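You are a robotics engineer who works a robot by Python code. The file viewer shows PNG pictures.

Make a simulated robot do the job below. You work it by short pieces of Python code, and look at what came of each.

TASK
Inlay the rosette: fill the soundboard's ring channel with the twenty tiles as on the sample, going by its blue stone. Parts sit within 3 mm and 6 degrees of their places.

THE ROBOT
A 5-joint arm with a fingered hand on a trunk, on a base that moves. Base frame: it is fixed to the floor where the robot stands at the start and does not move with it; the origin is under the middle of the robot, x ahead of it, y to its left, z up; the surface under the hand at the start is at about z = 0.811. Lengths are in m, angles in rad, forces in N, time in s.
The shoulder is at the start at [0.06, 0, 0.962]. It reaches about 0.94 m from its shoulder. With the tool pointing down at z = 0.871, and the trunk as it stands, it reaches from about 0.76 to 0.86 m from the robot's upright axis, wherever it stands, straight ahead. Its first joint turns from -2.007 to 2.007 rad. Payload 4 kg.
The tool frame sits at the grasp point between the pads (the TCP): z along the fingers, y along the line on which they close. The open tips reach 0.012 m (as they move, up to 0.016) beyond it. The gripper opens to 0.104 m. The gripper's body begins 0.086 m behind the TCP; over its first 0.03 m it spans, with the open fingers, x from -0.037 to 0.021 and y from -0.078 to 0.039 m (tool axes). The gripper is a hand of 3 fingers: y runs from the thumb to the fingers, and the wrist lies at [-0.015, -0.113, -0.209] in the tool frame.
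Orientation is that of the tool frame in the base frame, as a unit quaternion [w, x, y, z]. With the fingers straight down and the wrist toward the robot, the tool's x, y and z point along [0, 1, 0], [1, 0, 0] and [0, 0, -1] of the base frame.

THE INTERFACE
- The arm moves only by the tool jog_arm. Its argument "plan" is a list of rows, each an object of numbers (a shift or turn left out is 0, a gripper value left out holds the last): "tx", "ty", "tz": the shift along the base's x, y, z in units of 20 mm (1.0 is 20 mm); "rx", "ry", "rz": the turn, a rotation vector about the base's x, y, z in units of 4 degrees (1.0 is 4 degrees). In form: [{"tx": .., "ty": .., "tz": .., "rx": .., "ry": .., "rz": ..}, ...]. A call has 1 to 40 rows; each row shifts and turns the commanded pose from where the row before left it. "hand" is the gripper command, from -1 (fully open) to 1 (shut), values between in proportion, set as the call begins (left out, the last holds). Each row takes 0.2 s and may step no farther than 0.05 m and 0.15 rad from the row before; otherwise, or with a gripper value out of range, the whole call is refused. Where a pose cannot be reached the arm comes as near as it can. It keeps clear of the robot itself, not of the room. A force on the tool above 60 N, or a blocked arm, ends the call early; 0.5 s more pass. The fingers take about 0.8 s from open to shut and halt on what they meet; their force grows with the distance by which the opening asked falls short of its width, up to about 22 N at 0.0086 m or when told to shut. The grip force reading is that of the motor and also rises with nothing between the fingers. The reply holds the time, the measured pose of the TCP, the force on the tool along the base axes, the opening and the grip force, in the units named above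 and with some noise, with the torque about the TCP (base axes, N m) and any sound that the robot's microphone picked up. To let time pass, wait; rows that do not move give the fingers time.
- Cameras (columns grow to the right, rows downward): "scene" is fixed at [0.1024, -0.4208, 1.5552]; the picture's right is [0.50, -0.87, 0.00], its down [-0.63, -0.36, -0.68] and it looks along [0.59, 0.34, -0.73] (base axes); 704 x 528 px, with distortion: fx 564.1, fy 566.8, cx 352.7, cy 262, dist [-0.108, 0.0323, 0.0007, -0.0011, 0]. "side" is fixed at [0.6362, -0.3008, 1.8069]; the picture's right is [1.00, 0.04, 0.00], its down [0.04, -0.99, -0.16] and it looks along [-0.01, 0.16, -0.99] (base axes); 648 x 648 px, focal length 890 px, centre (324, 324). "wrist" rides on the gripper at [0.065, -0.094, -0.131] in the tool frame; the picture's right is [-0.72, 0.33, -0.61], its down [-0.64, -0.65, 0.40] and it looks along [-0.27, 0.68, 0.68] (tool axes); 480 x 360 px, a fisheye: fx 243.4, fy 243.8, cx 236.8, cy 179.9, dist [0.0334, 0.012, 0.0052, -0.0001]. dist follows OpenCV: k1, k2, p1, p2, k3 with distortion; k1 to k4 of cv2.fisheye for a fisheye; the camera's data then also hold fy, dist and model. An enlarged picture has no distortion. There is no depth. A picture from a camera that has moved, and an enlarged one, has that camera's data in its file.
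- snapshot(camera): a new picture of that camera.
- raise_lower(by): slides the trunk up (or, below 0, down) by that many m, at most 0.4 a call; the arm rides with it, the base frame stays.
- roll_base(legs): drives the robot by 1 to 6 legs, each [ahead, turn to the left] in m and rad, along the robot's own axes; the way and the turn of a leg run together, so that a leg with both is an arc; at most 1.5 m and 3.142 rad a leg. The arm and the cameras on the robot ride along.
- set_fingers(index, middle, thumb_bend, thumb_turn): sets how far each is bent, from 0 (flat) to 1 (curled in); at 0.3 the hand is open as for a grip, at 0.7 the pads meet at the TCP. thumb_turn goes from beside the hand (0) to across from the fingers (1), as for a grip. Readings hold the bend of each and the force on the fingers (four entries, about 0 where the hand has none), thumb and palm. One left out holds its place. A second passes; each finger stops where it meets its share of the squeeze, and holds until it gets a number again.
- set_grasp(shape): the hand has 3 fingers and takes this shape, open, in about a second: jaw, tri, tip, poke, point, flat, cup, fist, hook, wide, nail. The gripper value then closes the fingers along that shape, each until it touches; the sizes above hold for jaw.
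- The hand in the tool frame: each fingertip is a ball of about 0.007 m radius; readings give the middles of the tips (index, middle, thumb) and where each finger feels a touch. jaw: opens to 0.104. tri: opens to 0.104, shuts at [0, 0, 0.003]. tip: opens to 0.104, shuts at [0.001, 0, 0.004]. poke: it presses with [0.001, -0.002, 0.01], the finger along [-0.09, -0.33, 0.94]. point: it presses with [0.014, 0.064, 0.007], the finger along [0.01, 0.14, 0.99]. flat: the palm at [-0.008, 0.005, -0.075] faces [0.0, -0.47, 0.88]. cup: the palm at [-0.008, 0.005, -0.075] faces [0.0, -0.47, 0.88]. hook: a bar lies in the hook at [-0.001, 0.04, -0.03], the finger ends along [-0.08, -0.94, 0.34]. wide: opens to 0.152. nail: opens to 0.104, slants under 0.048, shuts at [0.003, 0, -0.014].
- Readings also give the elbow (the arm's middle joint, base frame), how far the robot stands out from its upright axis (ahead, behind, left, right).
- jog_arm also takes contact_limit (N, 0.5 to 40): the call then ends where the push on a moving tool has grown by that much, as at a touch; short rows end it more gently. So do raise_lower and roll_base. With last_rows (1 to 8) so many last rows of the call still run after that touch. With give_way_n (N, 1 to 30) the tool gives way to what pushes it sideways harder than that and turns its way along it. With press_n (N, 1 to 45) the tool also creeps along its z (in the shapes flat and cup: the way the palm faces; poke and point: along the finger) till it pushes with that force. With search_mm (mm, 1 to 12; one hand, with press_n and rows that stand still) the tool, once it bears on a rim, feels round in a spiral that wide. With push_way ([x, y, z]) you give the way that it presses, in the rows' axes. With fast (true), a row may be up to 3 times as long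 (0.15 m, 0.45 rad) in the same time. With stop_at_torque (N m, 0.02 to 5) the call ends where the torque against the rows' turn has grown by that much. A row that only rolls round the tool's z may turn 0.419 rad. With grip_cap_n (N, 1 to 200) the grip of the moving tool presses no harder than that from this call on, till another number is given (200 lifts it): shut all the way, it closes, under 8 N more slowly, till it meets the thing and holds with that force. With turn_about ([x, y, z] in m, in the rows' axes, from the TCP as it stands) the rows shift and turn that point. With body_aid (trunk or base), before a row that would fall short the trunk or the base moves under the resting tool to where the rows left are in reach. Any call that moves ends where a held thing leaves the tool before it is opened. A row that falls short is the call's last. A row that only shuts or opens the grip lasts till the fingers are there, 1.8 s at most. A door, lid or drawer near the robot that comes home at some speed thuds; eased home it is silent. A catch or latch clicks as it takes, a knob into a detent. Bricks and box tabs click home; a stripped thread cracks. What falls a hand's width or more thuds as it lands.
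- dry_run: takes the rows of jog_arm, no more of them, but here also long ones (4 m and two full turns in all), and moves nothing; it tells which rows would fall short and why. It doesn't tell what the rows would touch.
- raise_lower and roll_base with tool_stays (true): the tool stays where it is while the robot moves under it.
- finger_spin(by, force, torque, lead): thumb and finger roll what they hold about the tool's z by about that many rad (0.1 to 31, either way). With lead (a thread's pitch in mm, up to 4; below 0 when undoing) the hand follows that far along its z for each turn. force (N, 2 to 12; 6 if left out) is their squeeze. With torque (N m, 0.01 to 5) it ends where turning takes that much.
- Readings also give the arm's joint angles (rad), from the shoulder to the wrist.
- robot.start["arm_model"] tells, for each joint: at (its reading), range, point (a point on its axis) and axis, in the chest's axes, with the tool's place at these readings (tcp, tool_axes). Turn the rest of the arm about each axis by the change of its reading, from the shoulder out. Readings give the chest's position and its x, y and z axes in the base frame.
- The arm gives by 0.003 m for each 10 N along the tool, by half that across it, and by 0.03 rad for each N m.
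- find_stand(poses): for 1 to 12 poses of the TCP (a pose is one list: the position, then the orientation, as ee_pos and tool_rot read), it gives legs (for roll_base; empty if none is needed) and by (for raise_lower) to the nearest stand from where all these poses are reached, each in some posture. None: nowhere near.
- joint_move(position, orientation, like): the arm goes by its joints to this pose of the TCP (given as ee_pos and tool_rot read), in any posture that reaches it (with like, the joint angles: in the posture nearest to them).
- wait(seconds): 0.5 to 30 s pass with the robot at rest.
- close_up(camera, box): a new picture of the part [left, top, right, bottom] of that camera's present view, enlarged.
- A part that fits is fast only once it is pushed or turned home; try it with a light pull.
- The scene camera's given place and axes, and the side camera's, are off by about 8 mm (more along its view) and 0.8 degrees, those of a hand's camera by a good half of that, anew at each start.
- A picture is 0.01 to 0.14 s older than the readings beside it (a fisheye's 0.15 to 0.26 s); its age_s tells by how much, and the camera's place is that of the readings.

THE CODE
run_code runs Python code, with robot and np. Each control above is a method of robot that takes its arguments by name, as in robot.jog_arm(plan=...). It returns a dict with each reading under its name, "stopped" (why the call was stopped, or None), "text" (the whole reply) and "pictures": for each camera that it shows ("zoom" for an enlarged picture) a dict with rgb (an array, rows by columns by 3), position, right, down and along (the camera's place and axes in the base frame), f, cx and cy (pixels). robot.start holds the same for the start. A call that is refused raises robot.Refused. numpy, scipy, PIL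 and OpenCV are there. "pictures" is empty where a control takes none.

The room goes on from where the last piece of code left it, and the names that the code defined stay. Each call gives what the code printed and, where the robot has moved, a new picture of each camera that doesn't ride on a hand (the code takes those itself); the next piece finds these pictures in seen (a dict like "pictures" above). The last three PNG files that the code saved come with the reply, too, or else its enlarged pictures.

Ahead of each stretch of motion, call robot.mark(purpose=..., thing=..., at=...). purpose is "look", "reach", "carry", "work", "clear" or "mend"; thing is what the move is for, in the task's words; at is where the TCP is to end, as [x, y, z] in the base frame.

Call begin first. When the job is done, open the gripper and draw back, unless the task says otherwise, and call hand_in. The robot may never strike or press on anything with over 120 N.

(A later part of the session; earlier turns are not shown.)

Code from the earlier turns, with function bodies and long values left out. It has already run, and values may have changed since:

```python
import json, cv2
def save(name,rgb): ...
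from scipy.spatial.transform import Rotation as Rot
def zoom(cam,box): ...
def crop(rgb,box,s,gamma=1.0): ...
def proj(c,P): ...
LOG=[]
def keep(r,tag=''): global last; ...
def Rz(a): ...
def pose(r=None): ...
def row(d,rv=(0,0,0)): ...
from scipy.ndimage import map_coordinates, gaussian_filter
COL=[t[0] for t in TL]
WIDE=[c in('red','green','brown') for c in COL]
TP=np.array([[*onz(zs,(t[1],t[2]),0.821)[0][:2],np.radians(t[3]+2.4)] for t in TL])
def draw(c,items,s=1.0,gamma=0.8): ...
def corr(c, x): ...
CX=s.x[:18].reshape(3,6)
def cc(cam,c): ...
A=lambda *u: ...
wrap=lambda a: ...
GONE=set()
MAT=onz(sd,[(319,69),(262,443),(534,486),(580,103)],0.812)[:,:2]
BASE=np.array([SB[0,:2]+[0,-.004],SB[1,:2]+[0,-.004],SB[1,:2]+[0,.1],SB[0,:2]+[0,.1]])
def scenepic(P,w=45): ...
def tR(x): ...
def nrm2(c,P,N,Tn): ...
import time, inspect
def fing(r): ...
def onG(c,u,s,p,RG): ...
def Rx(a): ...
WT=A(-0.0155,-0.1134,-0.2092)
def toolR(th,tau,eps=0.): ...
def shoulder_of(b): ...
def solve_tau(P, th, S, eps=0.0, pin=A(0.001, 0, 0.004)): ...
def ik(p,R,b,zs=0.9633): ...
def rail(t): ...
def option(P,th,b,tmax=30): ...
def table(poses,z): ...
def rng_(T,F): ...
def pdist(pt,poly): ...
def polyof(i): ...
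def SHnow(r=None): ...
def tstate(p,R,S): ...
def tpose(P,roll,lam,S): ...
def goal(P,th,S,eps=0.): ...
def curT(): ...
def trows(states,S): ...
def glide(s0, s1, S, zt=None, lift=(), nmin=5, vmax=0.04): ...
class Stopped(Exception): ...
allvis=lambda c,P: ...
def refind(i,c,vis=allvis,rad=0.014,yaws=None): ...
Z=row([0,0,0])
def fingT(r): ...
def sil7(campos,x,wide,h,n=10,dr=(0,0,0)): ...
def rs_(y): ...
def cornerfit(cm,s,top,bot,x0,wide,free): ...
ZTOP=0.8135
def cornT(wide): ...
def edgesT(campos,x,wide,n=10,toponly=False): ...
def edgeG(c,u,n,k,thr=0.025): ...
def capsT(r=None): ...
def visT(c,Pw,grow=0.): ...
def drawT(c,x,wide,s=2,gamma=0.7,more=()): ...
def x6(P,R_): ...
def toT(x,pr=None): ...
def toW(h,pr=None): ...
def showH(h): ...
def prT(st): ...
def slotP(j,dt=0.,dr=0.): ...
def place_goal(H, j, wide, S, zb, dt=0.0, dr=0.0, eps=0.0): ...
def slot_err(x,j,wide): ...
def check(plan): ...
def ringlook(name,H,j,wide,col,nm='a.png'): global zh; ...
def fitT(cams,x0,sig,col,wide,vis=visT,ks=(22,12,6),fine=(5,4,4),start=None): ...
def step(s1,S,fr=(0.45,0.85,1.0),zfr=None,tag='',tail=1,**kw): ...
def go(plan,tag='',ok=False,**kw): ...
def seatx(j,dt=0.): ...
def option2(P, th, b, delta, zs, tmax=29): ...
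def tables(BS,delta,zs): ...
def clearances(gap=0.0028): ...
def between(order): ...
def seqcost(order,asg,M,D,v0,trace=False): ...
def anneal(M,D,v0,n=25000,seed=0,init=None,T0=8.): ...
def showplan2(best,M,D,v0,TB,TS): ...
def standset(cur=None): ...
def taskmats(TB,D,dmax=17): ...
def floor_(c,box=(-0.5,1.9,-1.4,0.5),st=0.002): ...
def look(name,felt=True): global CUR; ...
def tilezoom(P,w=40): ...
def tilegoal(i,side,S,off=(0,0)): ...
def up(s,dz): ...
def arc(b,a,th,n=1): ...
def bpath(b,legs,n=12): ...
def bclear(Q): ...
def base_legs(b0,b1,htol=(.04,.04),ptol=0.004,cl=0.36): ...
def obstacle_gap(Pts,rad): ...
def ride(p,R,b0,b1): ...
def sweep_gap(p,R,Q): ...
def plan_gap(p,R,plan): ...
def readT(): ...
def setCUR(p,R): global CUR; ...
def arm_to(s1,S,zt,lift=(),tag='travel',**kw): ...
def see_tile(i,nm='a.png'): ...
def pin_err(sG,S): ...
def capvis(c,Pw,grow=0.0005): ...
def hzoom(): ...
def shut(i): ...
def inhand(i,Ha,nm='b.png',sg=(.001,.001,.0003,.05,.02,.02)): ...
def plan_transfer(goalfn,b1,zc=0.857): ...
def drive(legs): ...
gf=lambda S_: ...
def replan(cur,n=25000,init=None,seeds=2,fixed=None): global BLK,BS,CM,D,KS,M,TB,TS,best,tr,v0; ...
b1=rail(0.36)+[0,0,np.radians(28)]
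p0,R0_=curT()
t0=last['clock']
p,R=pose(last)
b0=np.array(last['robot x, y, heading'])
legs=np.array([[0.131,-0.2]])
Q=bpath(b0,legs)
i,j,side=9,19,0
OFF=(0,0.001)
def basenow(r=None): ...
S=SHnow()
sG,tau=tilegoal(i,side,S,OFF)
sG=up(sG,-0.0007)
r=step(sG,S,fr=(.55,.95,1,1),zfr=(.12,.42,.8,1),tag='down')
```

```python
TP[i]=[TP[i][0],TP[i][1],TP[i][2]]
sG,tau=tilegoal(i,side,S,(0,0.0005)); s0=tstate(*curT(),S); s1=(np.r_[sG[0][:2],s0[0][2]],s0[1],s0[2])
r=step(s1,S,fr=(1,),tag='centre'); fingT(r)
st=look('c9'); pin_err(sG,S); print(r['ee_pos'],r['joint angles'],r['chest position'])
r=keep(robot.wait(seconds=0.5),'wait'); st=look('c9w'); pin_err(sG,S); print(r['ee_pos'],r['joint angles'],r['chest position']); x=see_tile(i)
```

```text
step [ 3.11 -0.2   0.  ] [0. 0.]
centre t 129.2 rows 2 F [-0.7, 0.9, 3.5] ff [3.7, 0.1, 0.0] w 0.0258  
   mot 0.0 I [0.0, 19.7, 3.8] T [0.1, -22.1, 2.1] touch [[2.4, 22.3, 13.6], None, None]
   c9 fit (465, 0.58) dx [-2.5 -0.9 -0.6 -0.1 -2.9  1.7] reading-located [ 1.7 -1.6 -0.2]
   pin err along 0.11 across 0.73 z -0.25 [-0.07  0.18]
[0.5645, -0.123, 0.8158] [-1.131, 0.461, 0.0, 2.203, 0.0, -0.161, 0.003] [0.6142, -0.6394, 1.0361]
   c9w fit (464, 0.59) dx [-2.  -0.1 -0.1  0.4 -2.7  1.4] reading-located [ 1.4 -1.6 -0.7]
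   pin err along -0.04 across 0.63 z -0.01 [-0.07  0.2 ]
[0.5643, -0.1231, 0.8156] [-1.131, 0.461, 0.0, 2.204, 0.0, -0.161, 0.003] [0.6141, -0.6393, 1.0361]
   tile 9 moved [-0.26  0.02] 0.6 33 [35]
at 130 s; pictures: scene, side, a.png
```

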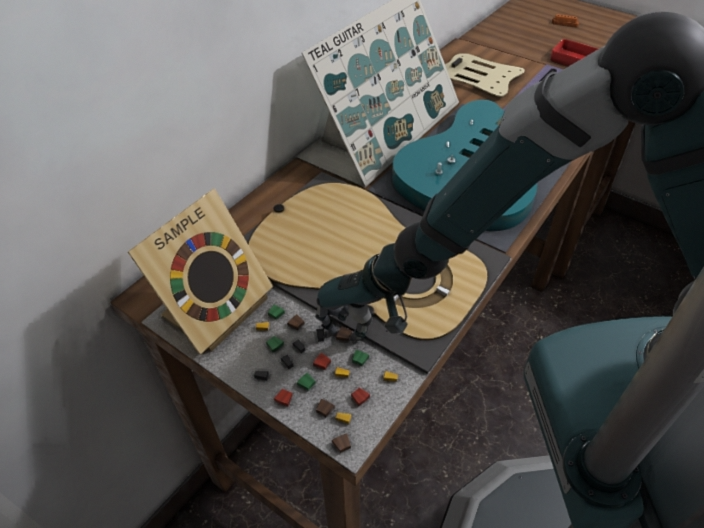

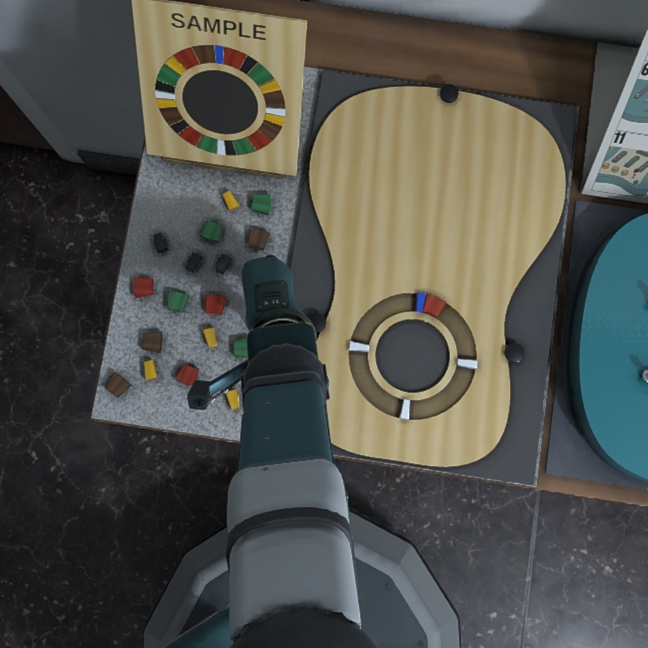

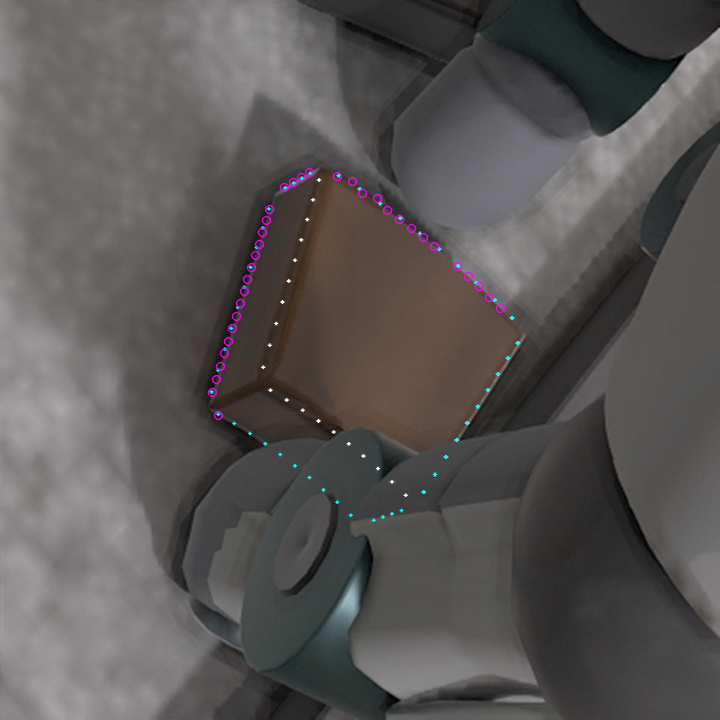

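```python
def shut(i,cap=4):
    r=go([Z,Z,Z],'shut',hand=1,grip_cap_n=cap); fingT(r); look('shut%d'%i); c=hzoom()
    x=fitT([c],np.r_[TP[i][:2],ZTOP,TP[i][2],0,0],np.array([.003,.003,.0001,.1,.005,.005]),COL[i],WIDE[i],ks=(36,22,12,6)); Ha=toT(x)
    print('   on felt',showH(Ha),fitT.info['inl'],fitT.info['n']); save('a.png',drawT(c,x,WIDE[i],1.5)); return Ha
EPS=0.
Ha=shut(i); GONE.add(i)
robot.mark(purpose='carry',thing='brown tile',at=[*slotP(j)[:2],0.827])
r=go([row([0,0,d]) for d in(.008,.008,.008)]+[Z],'lift'); fingT(r); look('lift9'); H=inhand(i,Ha); ZH0=hzoom()
```

```text
shut t 131.2 rows 3 F [0.2, 0.7, 2.8] ff [6.0, 0.0, 4.6] w 0.0158  
   mot 4.1 I [-0.4, 15.5, 3.5] T [0.5, -16.7, 2.9] touch [[1.2, 11.6, 6.1], None, [-0.9, -10.7, 4.6]]
   shut9 fit (478, 0.56) dx [-1.9 -0.2 -0.1  0.3 -2.7  1.4] reading-located [ 1.5 -1.7 -0.7]
   on felt ([-0.75, -2.46, 2.99], [-0.6, -0.2, -0.4]) 29 [34]
lift t 132.4 rows 4 F [0.3, -0.7, 1.3] ff [0.0, 0.0, 0.1] w 0.0019  stopped in row 4: the held thing left the tool; the commanded pose is now the measured one
Traceback (most recent call last):
  File "code134", line 8, in <module>
    r=go([row([0,0,d]) for d in(.008,.008,.008)]+[Z],'lift'); fingT(r); look('lift9'); H=inhand(i,Ha); ZH0=hzoom()
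  File "code116", line 11, in go
    MOV.append(dict(plan=plan,kw=kw,n0=len(STOPS),tag=tag,base=last['robot x, y, heading'])); r=_go(plan,tag,ok,**kw); MOV[-1]['stopped']=r['stopped']; MOV[-1]['r']=r; return r
                                                                                                ~~~^^^^^^^^^^^^^^^^^^
  File "code104", line 6, in go
    if r['stopped'] and not ok: raise Stopped(r['stopped'])
                                ^^^^^^^^^^^^^^^^^^^^^^^^^^^
Stopped: stopped in row 4: the held thing left the tool; the commanded pose is now the measured one
at 132 s; pictures: scene, side, a.png
```

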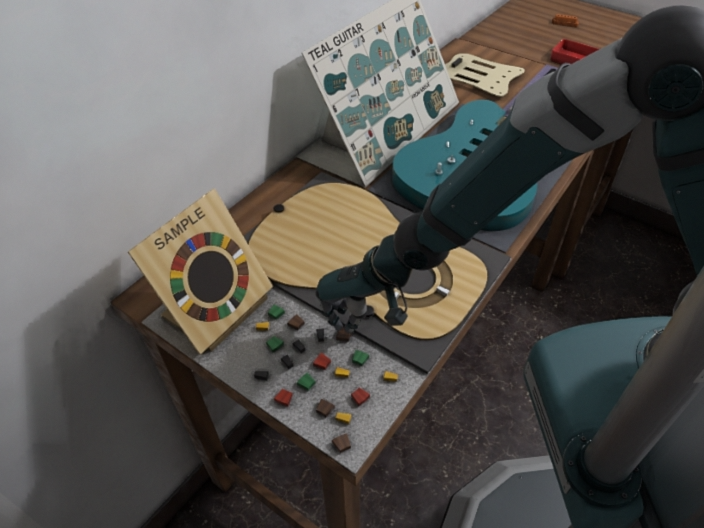

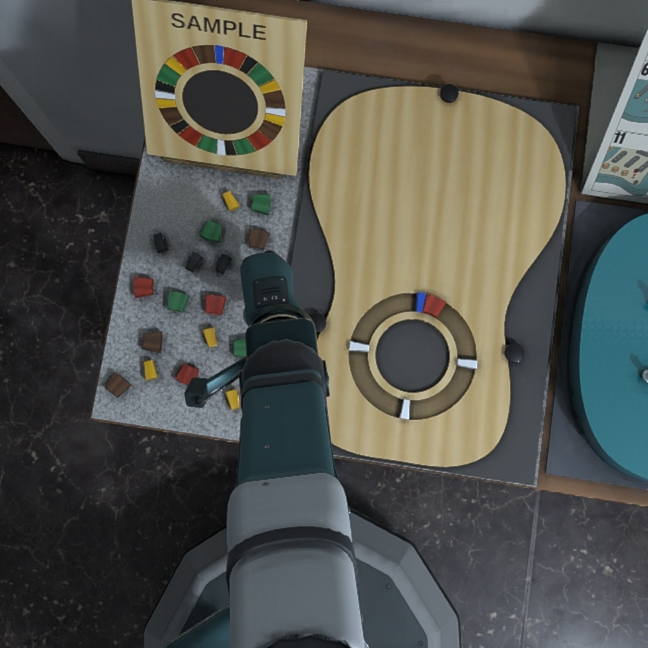

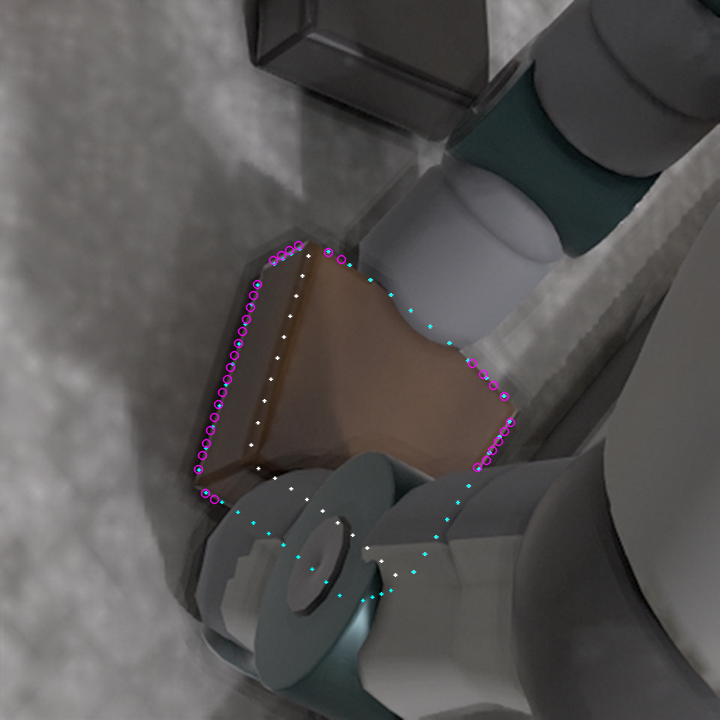

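```python
GONE.discard(9); setCUR(*pose(last)); st=look('slip9'); x=see_tile(9); TP[9]=[x[0],x[1],x[3]]
def lane(caps):
    o=[]
    for (a,za,ra),(b,zb,rb) in caps:
        for t in np.linspace(0,1,9):
            z_=za+(zb-za)*t; r_=ra+(rb-ra)*t; h=max(0,z_-8.0)
            if h<r_: o.append((a+(b-a)*t,np.sqrt(r_*r_-h*h)))
    return np.array(o)/1000
LN=lane([((19.9,7.9,7),(33,12.8,8)),((-19.9,7,7.3),(-43,10.9,9.5))])
LH=lane([((18.9,7,7),(35,8.1,8)),((35,8.1,8),(55,20.6,9)),((-21.4,8.2,7.3),(-24,30,9))])
def inpoly(pt,poly): return cv2.pointPolygonTest(poly.astype(np.float32),(float(pt[0]),float(pt[1])),False)>=0
def blockers(L,i,side,off=0.):
    u=A(np.cos(TP[i][2]),np.sin(TP[i][2])); v=A(-u[1],u[0]); pts=TP[i][:2]+np.outer(L[:,0],u*(1-2*side))+off*v; o={}
    obs={k:(cornT(WIDE[k])@Rz(TP[k][2]).T)[:,:2]+TP[k][:2] for k in range(20) if k!=i and k not in GONE}; obs['mat']=MAT; obs['smp']=BASE
    for k,poly in obs.items():
        d=min((pdist(q,poly)*(-1 if inpoly(q,poly) else 1))-r_ for q,r_ in zip(pts,L[:,1]))
        if d<0.001: o[k]=round(d*1000)
    return o
for i in range(1,20): print(i,COL[i],'nail',[blockers(LN,i,s) for s in(0,1)],'| lean',[blockers(LH,i,s) for s in(0,1)])
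```

```text
slip9 fit (517, 0.54) dx [-1.9  0.2  1.4 -0.2 -3.1  0.4] reading-located [ 2.  -1.6 -0.2]
   tile 9 moved [-0.68  0.18] 1.9 45 [47]
1 red nail [{6: -2}, {6: -1}] | lean [{}, {6: -2}]
2 red nail [{13: -14, 18: -1}, {13: -9, 18: -10}] | lean [{13: -2, 18: -9}, {13: -12}]
3 red nail [{13: -5}, {}] | lean [{}, {13: -2}]
4 green nail [{12: -14}, {12: -9, 'mat': -10}] | lean [{12: -1, 'mat': -9}, {12: -13}]
5 green nail [{12: -9, 17: -6}, {12: 0, 17: -8}] | lean [{17: -8}, {12: -7}]
6 green nail [{10: -2, 17: 0}, {17: -8}] | lean [{17: -7}, {10: 0}]
7 green nail [{13: -7, 'mat': -2}, {13: -3, 'mat': -15}] | lean [{'mat': -14}, {13: -6}]
8 brown nail [{4: -8, 19: -6}, {4: -14}] | lean [{4: -13}, {19: -4}]
9 brown nail [{19: -5, 'mat': -8}, {19: -8, 'mat': -2}] | lean [{19: -7, 'mat': 0}, {'mat': -5}]
10 brown nail [{}, {}] | lean [{}, {}]
11 brown nail [{}, {}] | lean [{}, {}]
12 yellow nail [{'smp': -7}, {8: -7}] | lean [{8: -5}, {'smp': -6}]
13 yellow nail [{2: -5}, {2: -6}] | lean [{2: -5}, {2: 0}]
14 yellow nail [{10: -11}, {10: -10}] | lean [{10: -5}, {10: -11}]
15 yellow nail [{}, {}] | lean [{}, {}]
16 black nail [{}, {}] | lean [{}, {}]
17 black nail [{5: -7, 6: -12}, {5: -19, 6: 0}] | lean [{5: -16}, {6: -10}]
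18 black nail [{2: -11}, {}] | lean [{}, {2: -8}]
19 black nail [{2: -11}, {2: -2, 'mat': -5}] | lean [{'mat': -3}, {2: -9}]
at 132 s; pictures: a.png
```

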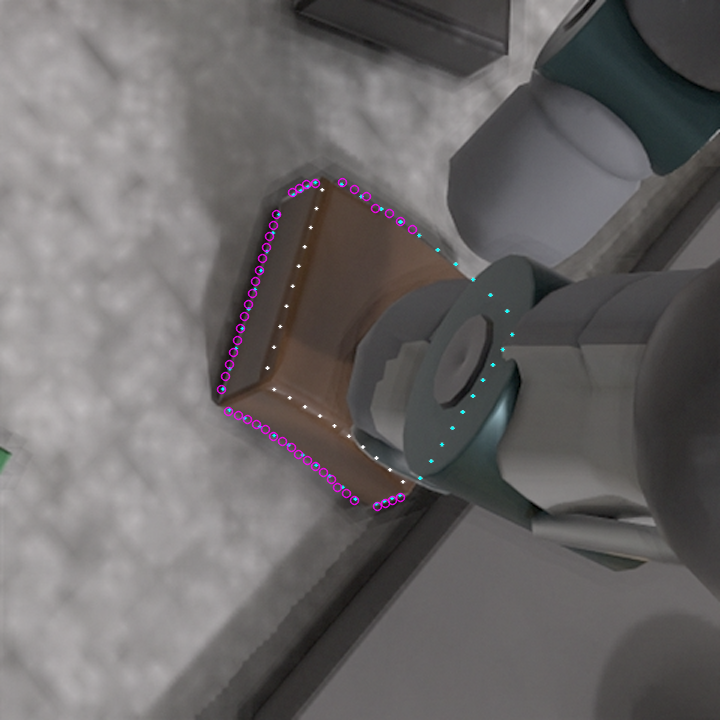

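```python
PT=A(.0015,-.003,-.0148); i,j,side=16,9,1
S=SHnow(); sG,tau=tilegoal(i,side,S); print(np.degrees(tau))
robot.mark(purpose='reach',thing='black tile',at=tpose(*sG,S)[0].tolist())
r=keep(robot.set_grasp(shape='nail'),'nail'); print(r['fingertips'],r['finger forces'],r['stopped']); assert not r['stopped']
r=arm_to(up(sG,0.02),S,0.856,hand=0.49); fingT(r)
time.sleep(.3)
w=robot.snapshot(camera='wrist')['pictures']['wrist']; save('a.png',crop(w['rgb'],[0,0,480,360],3,0.7))
z=cc('scene',scenepic(sG[0]+[0,0,.03],40)); save('b.png',crop(z['rgb'],[0,0,704,525],1.4,0.55))
```

```text
-1.472974156955241
[[0.0002, 0.0545, 0.004], [-0.0086, -0.0034, -0.0481], [0.0006, -0.0559, 0.0042]] [0.1, 0.0, 0.0, 0.0, 0.1, 0.0] None
travel t 135.2 rows 7 F [0.4, 0.3, 0.5] ff [0.0, 0.1, 0.1] w 0.0258  
   mot 0.0 I [1.9, 20.8, -13.4] T [2.2, -20.9, -15.3] touch -
at 135 s; pictures: scene, side, a.png, b.png
```

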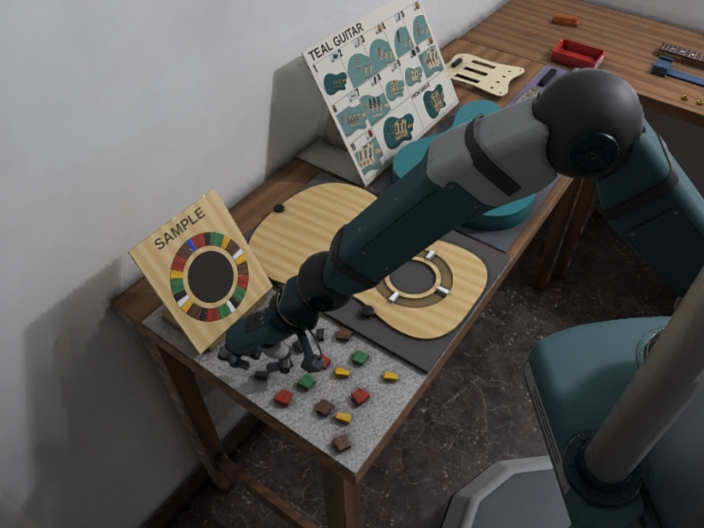

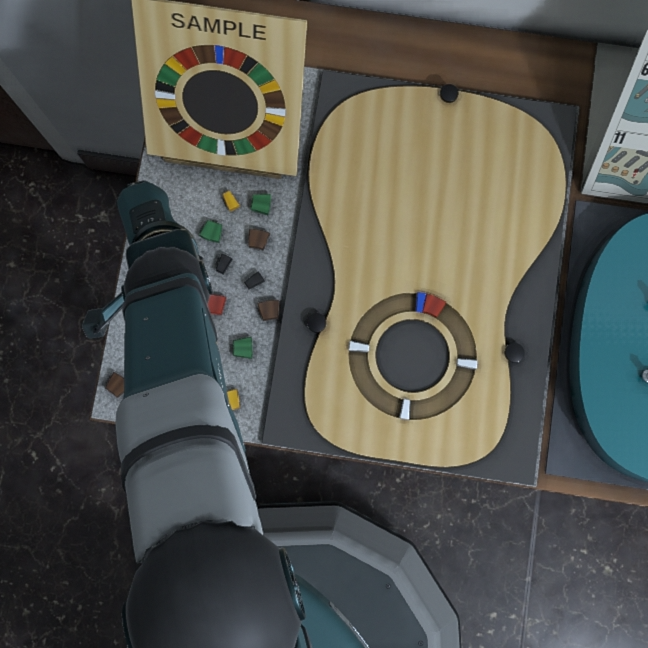

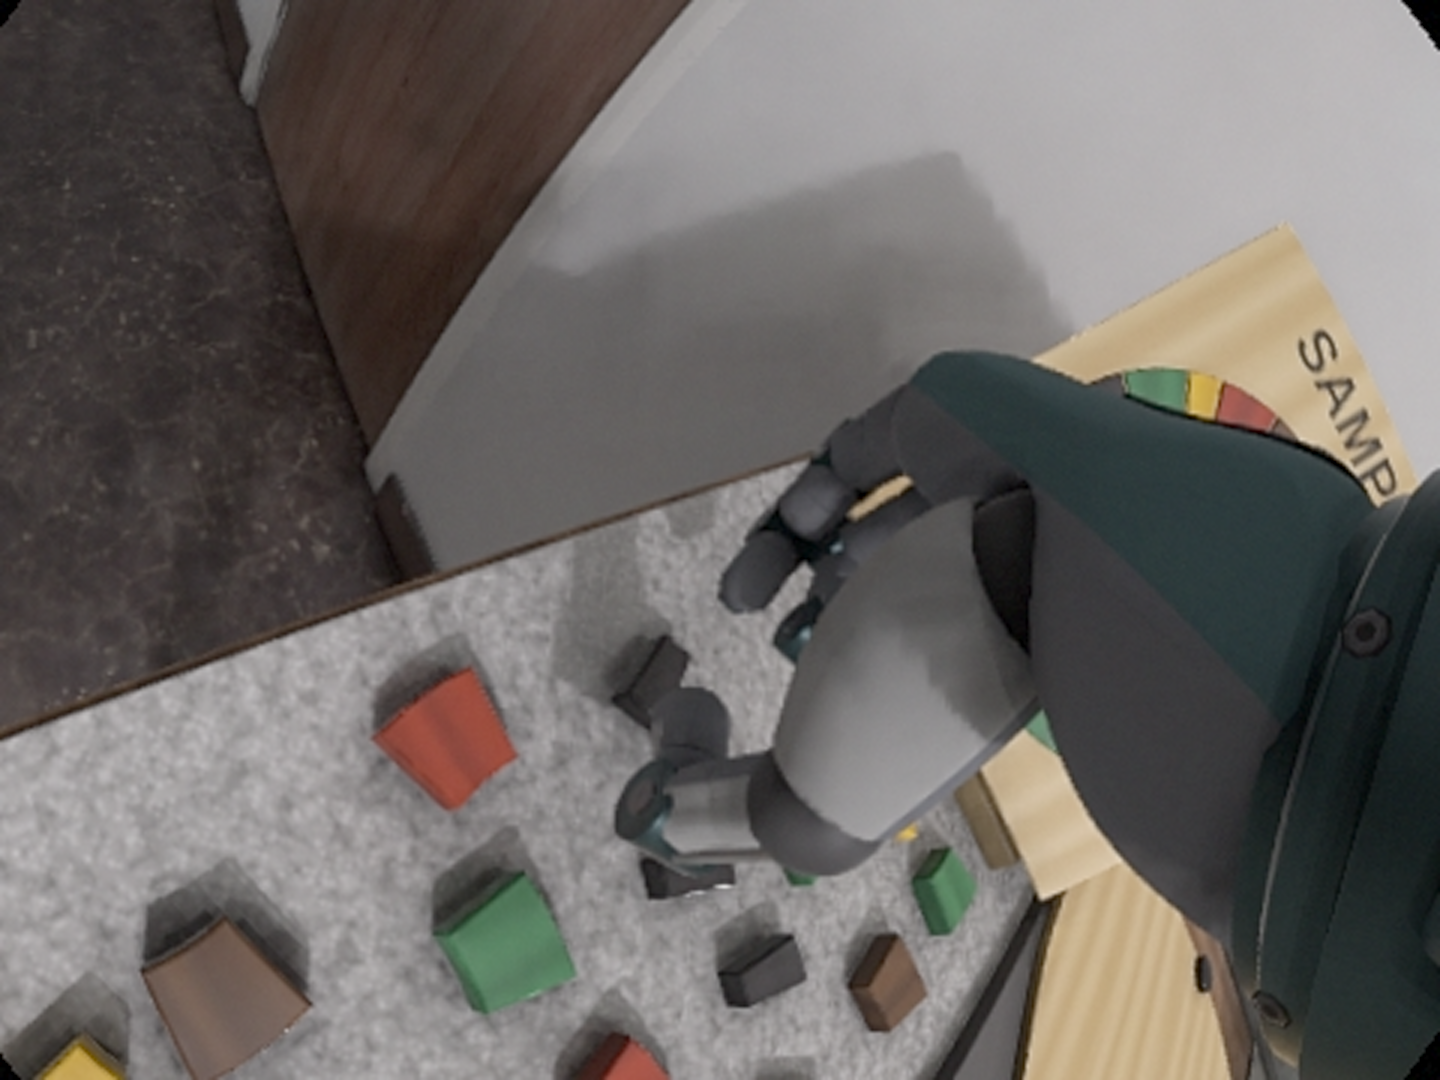

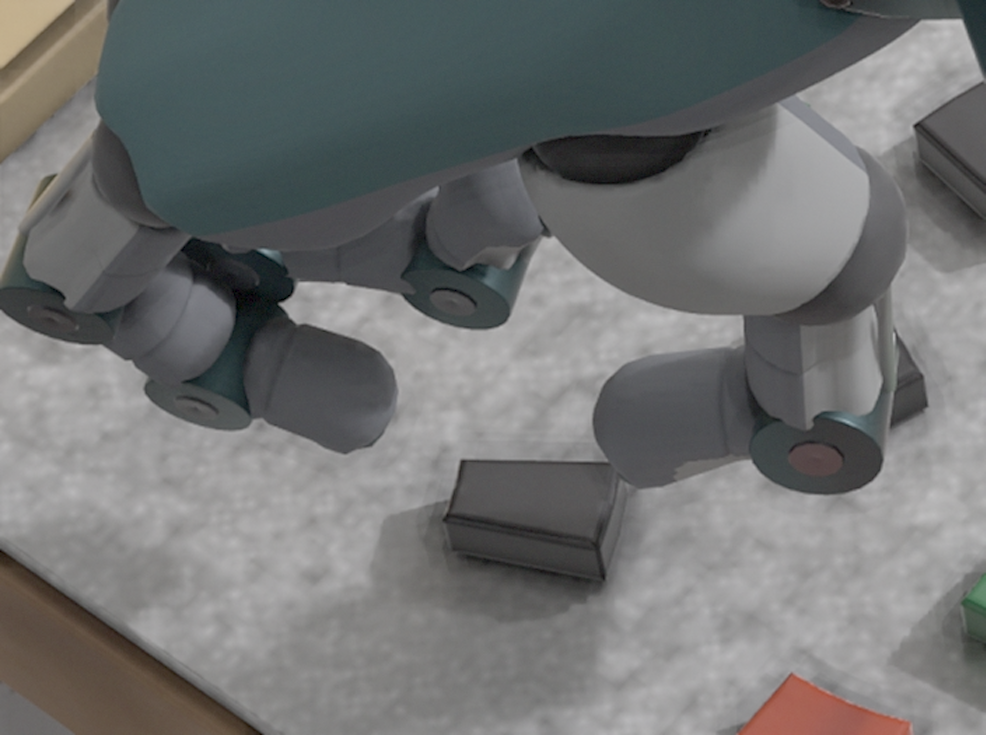

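```python
HP3=np.array([(608,820),(640,755),(640,700),(665,600),(718,565),(775,495),(820,440),(885,382),(938,338),(1000,345),(1150,388),(1300,432),(1380,490),(1440,450),(1440,1080),(1252,1080),(1218,958),(1072,868),(1020,735),(885,850),(830,882),(700,885),(640,862)])/3
HMASK=np.zeros((360,480),np.uint8); cv2.fillPoly(HMASK,[np.round(HP3).astype(np.int32)],1)
def capsT(r=None):
    I,M,T=np.array((r or last)['fingertips']); Dp=I+[.001,.014,-.005]; Pp=I+[.003,.032,-.02]; Ip=T+[0,-.023,-.004]; Mp=T+[0,-.029,-.035]
    return [(I,Dp,.008),(Dp,Pp,.0105),(Pp,A(.008,.04,-.075),.012),(T,Ip,.009),(Ip,Mp,.0125),(Mp,A(-.005,-.045,-.095),.018),
      (M,A(-.009,.0,-.033),.01),(A(-.009,.0,-.033),A(-.01,.026,-.032),.012),(A(-.01,.026,-.032),A(-.014,.035,-.075),.012),(A(-.008,.02,-.095),A(-.012,-.06,-.13),.03),(A(-.015,-.06,-.14),WT,.048),(A(.065,-.094,-.131),A(.065,-.094,-.131),.022),(A(.065,-.094,-.131),A(.0,-.07,-.15),.012)]
st=look('hover16'); pin_err(sG,S); x=see_tile(i)
cw=corr(zoom('wrist',[190,160,290,260]),CX[2]+st['dx']); p,R=curT(); tips=p+np.array(last['fingertips'])@R.T
save('b.png',draw(cw,[(tips,(255,0,255)),((p+R@PT)[None],(0,255,0))],1.8,0.6))
```

```text
hover16 fit (228, 0.37) dx [-1.   1.5  2.7  1.  -2.2  0.3] reading-located [ 2.4 -1.6 -1. ]
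   pin err along 1.04 across -0.62 z 20.34 [-0.1   0.08]
   tile 16 moved [2.35 0.73] -0.1 40 [41]
at 135 s; pictures: a.png, b.png
```

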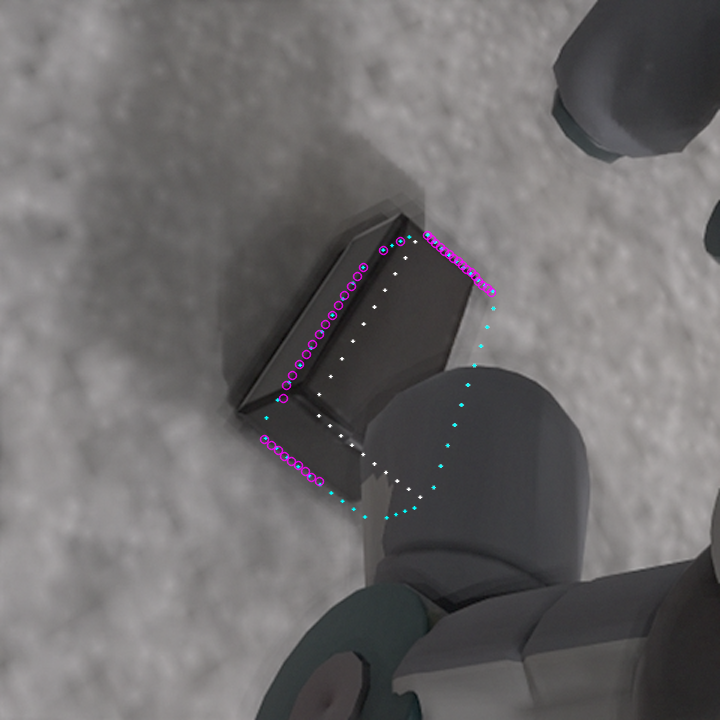

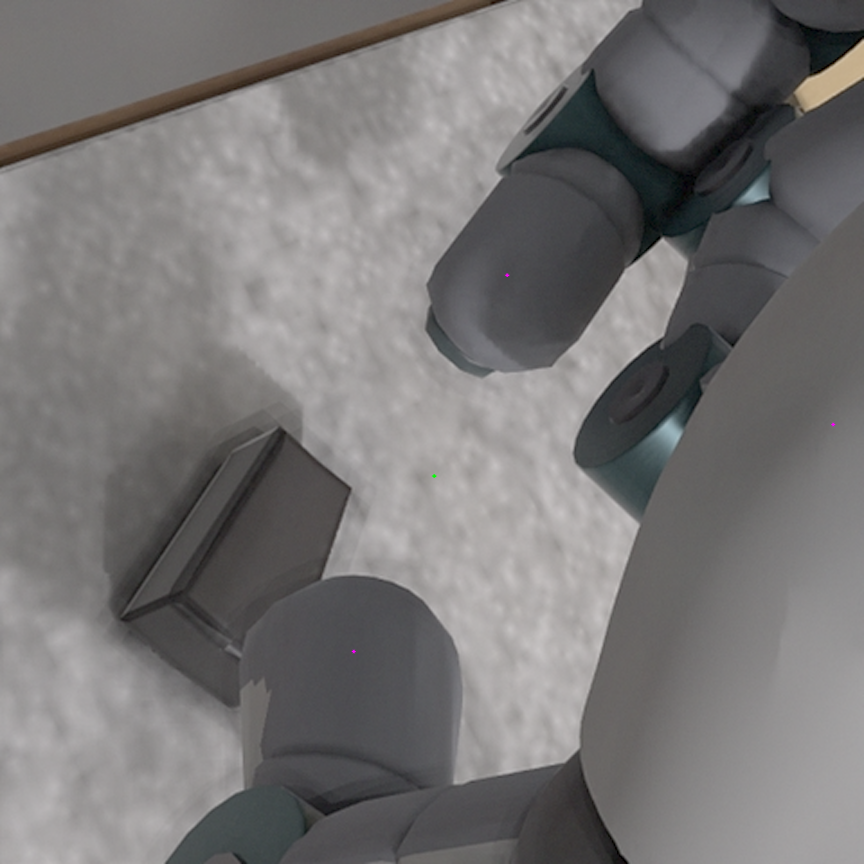

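```python
def gridT(c,x0,wide,vis,rng=0.003,yr=6,axes=None,sig=None):
    im=np.log(c['rgb'].astype(np.float32)+12); gx=gaussian_filter(im,(1.2,1.2,0),order=(0,1,0)); gy=gaussian_filter(im,(1.2,1.2,0),order=(1,0,0))
    best=(-1,None); a=np.arange(-rng,rng+1e-9,0.00012); DX,DY=[t.ravel() for t in np.meshgrid(a,a)]
    for dy in np.radians(np.arange(-yr,yr+.1,1.5)):
        x=np.array(x0,float); x[3]+=dy; P,N,Tn=edgesT(c['position'],x,wide,n=14); R_=tR(x); Pw=x[:3]+P@R_.T; u,n=nrm2(c,Pw,N@R_.T,Tn@R_.T); ok=vis(c,Pw); u,n=u[ok],n[ok]
        u0=proj(c,x[:3])[0]; Jx=(proj(c,x[:3]+[1e-4,0,0])[0]-u0)*1e4; Jy=(proj(c,x[:3]+[0,1e-4,0])[0]-u0)*1e4
        U_=np.clip(np.round(u[None]+DX[:,None,None]*Jx+DY[:,None,None]*Jy).astype(int),0,np.array(im.shape[1::-1])-1)
        g=np.linalg.norm(gx[U_[...,1],U_[...,0]]*n[None,:,0,None]+gy[U_[...,1],U_[...,0]]*n[None,:,1,None],axis=-1)
        s=np.minimum(g,0.09).mean(1)*np.exp(-0.04*(DX**2+DY**2)/(sig or rng)**2-0.02*(dy/np.radians(max(yr,1)))**2); k=s.argmax()
        if s[k]>best[0]: x[0]+=DX[k]; x[1]+=DY[k]; best=(s[k],x)
    return best[1]
def see_tile(i,nm='a.png'):
    c=tilezoom(np.r_[TP[i][:2],ZTOP-.003]); x0=np.r_[TP[i][:2],ZTOP,TP[i][2],0,0]; sg=np.array([.003,.003,.0001,.15,.002,.002])
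    x=fitT([c],x0,sg,COL[i],WIDE[i],vis=capvis,ks=(),start=gridT(c,x0,WIDE[i],capvis)) if COL[i]=='black' else fitT([c],x0,sg,COL[i],WIDE[i],vis=capvis,ks=(30,18,10,6))
    print('   tile',i,'moved',((x[:2]-TP[i][:2])*1000).round(2),np.degrees(wrap(x[3]-TP[i][2])).round(1),fitT.info['inl'],fitT.info['n']); save(nm,drawT(c,x,WIDE[i],1.5)); return x
x=see_tile(i)
r=step(sG,S,fr=(.55,.95,1,1),zfr=(.25,.6,.87,1),tag='down'); fingT(r)
st=look('down16'); pin_err(sG,S); x=see_tile(i,'b.png')
z=cc('scene',scenepic(sG[0]+[0,0,.01],40)); save('c.png',crop(z['rgb'],[0,0,704,525],1.4,0.55))
```

```text
tile 16 moved [ 0.09 -0.17] 0.0 45 [49]
   step [ -0.17  -1.2  -20.34] [ 0.1  -0.08]
down t 136.3 rows 5 F [0.7, 1.3, 0.1] ff [0.1, 0.0, 0.0] w 0.026  
   mot 0.0 I [1.6, 21.1, -13.0] T [2.2, -20.9, -15.3] touch -
   down16 fit (201, 0.39) dx [-1.4 -1.9 -0.3  0.8 -3.8  0.7] reading-located [ 2.2 -1.6 -1.9]
   pin err along -0.60 across 0.80 z 1.23 [-0.17 -0.03]
   tile 16 moved [-0.08  0.12] -0.3 45 [49]
at 136 s; pictures: scene, side, a.png, b.png, c.png
```

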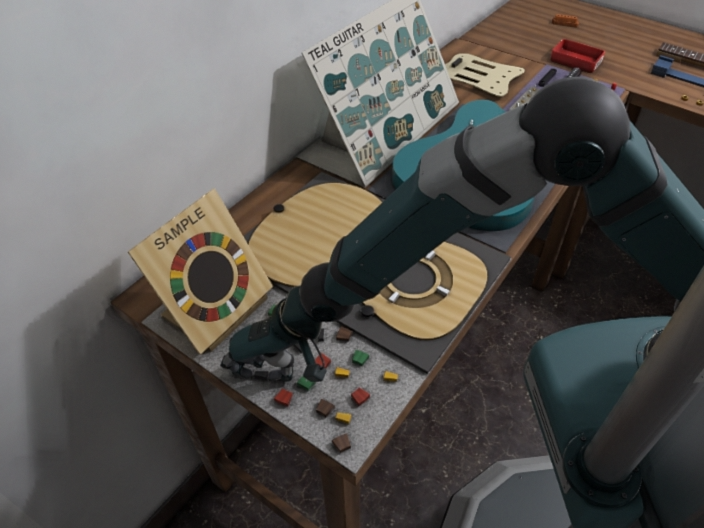

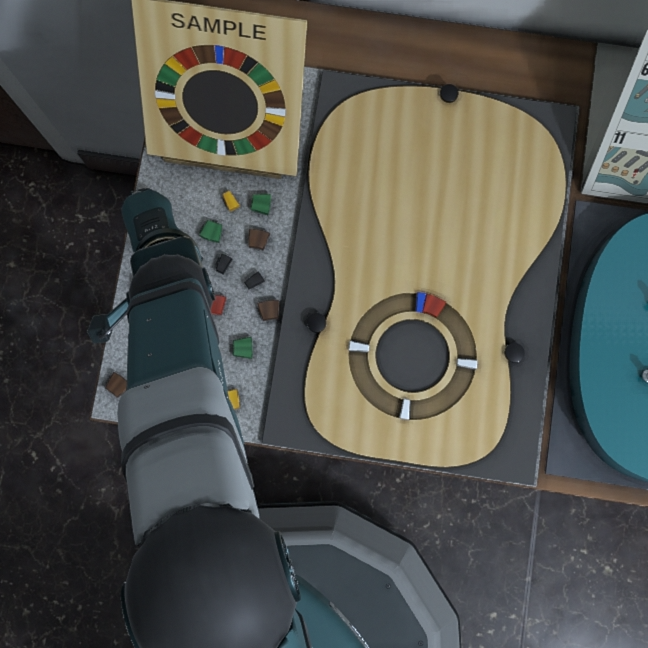

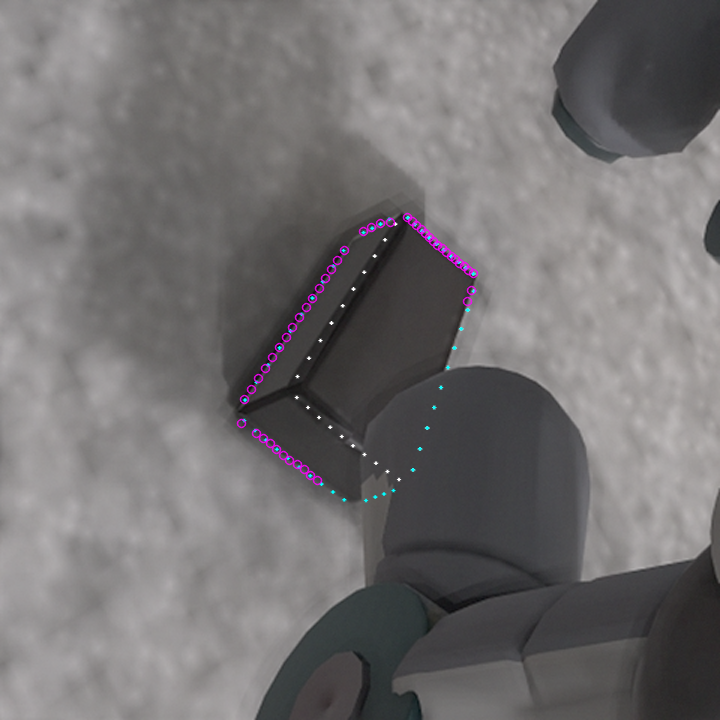

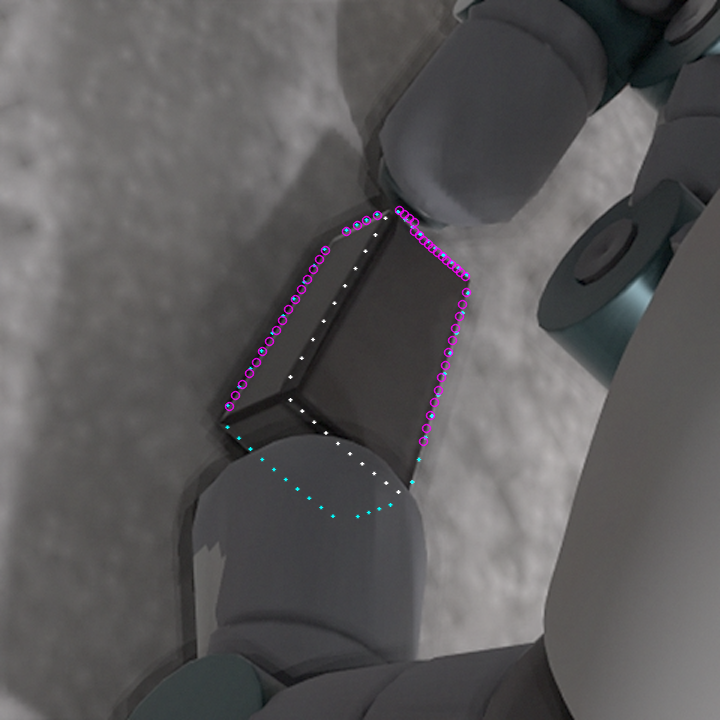

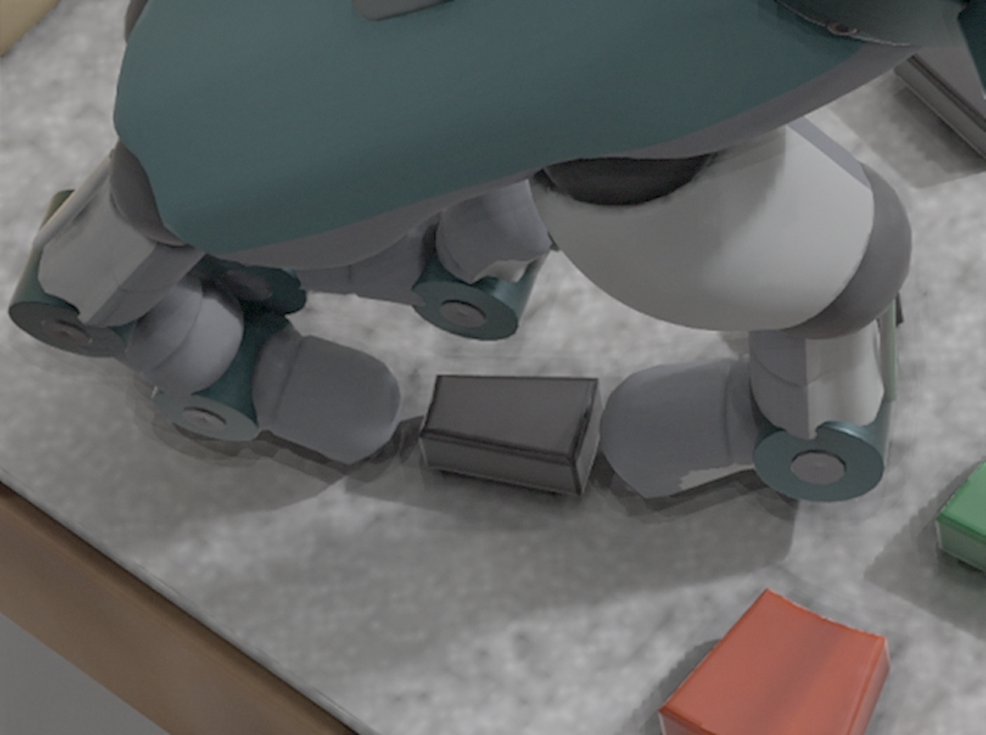

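```python
import inspect, time
import dis
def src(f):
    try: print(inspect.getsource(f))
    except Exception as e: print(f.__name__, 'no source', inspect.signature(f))
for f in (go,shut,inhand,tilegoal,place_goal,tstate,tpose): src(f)
```

```text
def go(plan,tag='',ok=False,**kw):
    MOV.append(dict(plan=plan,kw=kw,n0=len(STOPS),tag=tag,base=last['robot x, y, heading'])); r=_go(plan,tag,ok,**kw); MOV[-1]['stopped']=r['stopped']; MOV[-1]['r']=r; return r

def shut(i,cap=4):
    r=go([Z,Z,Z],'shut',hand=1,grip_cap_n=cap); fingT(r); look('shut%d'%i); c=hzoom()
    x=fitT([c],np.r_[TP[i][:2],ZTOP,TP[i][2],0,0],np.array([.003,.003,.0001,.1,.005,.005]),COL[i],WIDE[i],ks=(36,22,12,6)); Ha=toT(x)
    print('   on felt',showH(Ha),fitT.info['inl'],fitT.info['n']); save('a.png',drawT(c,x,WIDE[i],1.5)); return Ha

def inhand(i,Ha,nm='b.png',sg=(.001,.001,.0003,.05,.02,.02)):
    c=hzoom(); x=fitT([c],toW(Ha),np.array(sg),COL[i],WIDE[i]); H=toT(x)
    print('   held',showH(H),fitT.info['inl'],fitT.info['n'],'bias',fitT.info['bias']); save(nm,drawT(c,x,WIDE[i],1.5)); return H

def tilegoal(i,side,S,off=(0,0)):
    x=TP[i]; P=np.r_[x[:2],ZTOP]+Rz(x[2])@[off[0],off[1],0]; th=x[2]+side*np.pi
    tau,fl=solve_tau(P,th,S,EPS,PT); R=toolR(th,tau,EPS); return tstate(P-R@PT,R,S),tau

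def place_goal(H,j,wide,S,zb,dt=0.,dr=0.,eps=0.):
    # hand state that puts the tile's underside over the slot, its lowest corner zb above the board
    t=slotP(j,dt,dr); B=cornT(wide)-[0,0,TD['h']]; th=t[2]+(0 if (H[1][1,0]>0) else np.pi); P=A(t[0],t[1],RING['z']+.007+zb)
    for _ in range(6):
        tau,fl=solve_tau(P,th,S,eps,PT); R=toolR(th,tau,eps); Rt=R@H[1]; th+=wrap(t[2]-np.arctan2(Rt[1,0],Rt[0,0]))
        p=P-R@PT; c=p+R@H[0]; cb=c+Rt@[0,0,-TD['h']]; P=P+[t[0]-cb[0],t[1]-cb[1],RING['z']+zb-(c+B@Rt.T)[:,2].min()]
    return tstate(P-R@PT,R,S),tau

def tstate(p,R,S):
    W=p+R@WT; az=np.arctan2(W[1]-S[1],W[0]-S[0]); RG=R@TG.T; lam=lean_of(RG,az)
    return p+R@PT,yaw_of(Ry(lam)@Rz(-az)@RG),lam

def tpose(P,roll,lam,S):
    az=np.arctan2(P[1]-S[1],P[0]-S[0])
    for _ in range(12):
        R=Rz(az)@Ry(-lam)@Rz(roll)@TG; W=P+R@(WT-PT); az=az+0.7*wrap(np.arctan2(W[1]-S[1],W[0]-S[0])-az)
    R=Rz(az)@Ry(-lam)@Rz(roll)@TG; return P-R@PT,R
at 136 s; pictures: none, as the robot has not moved
```

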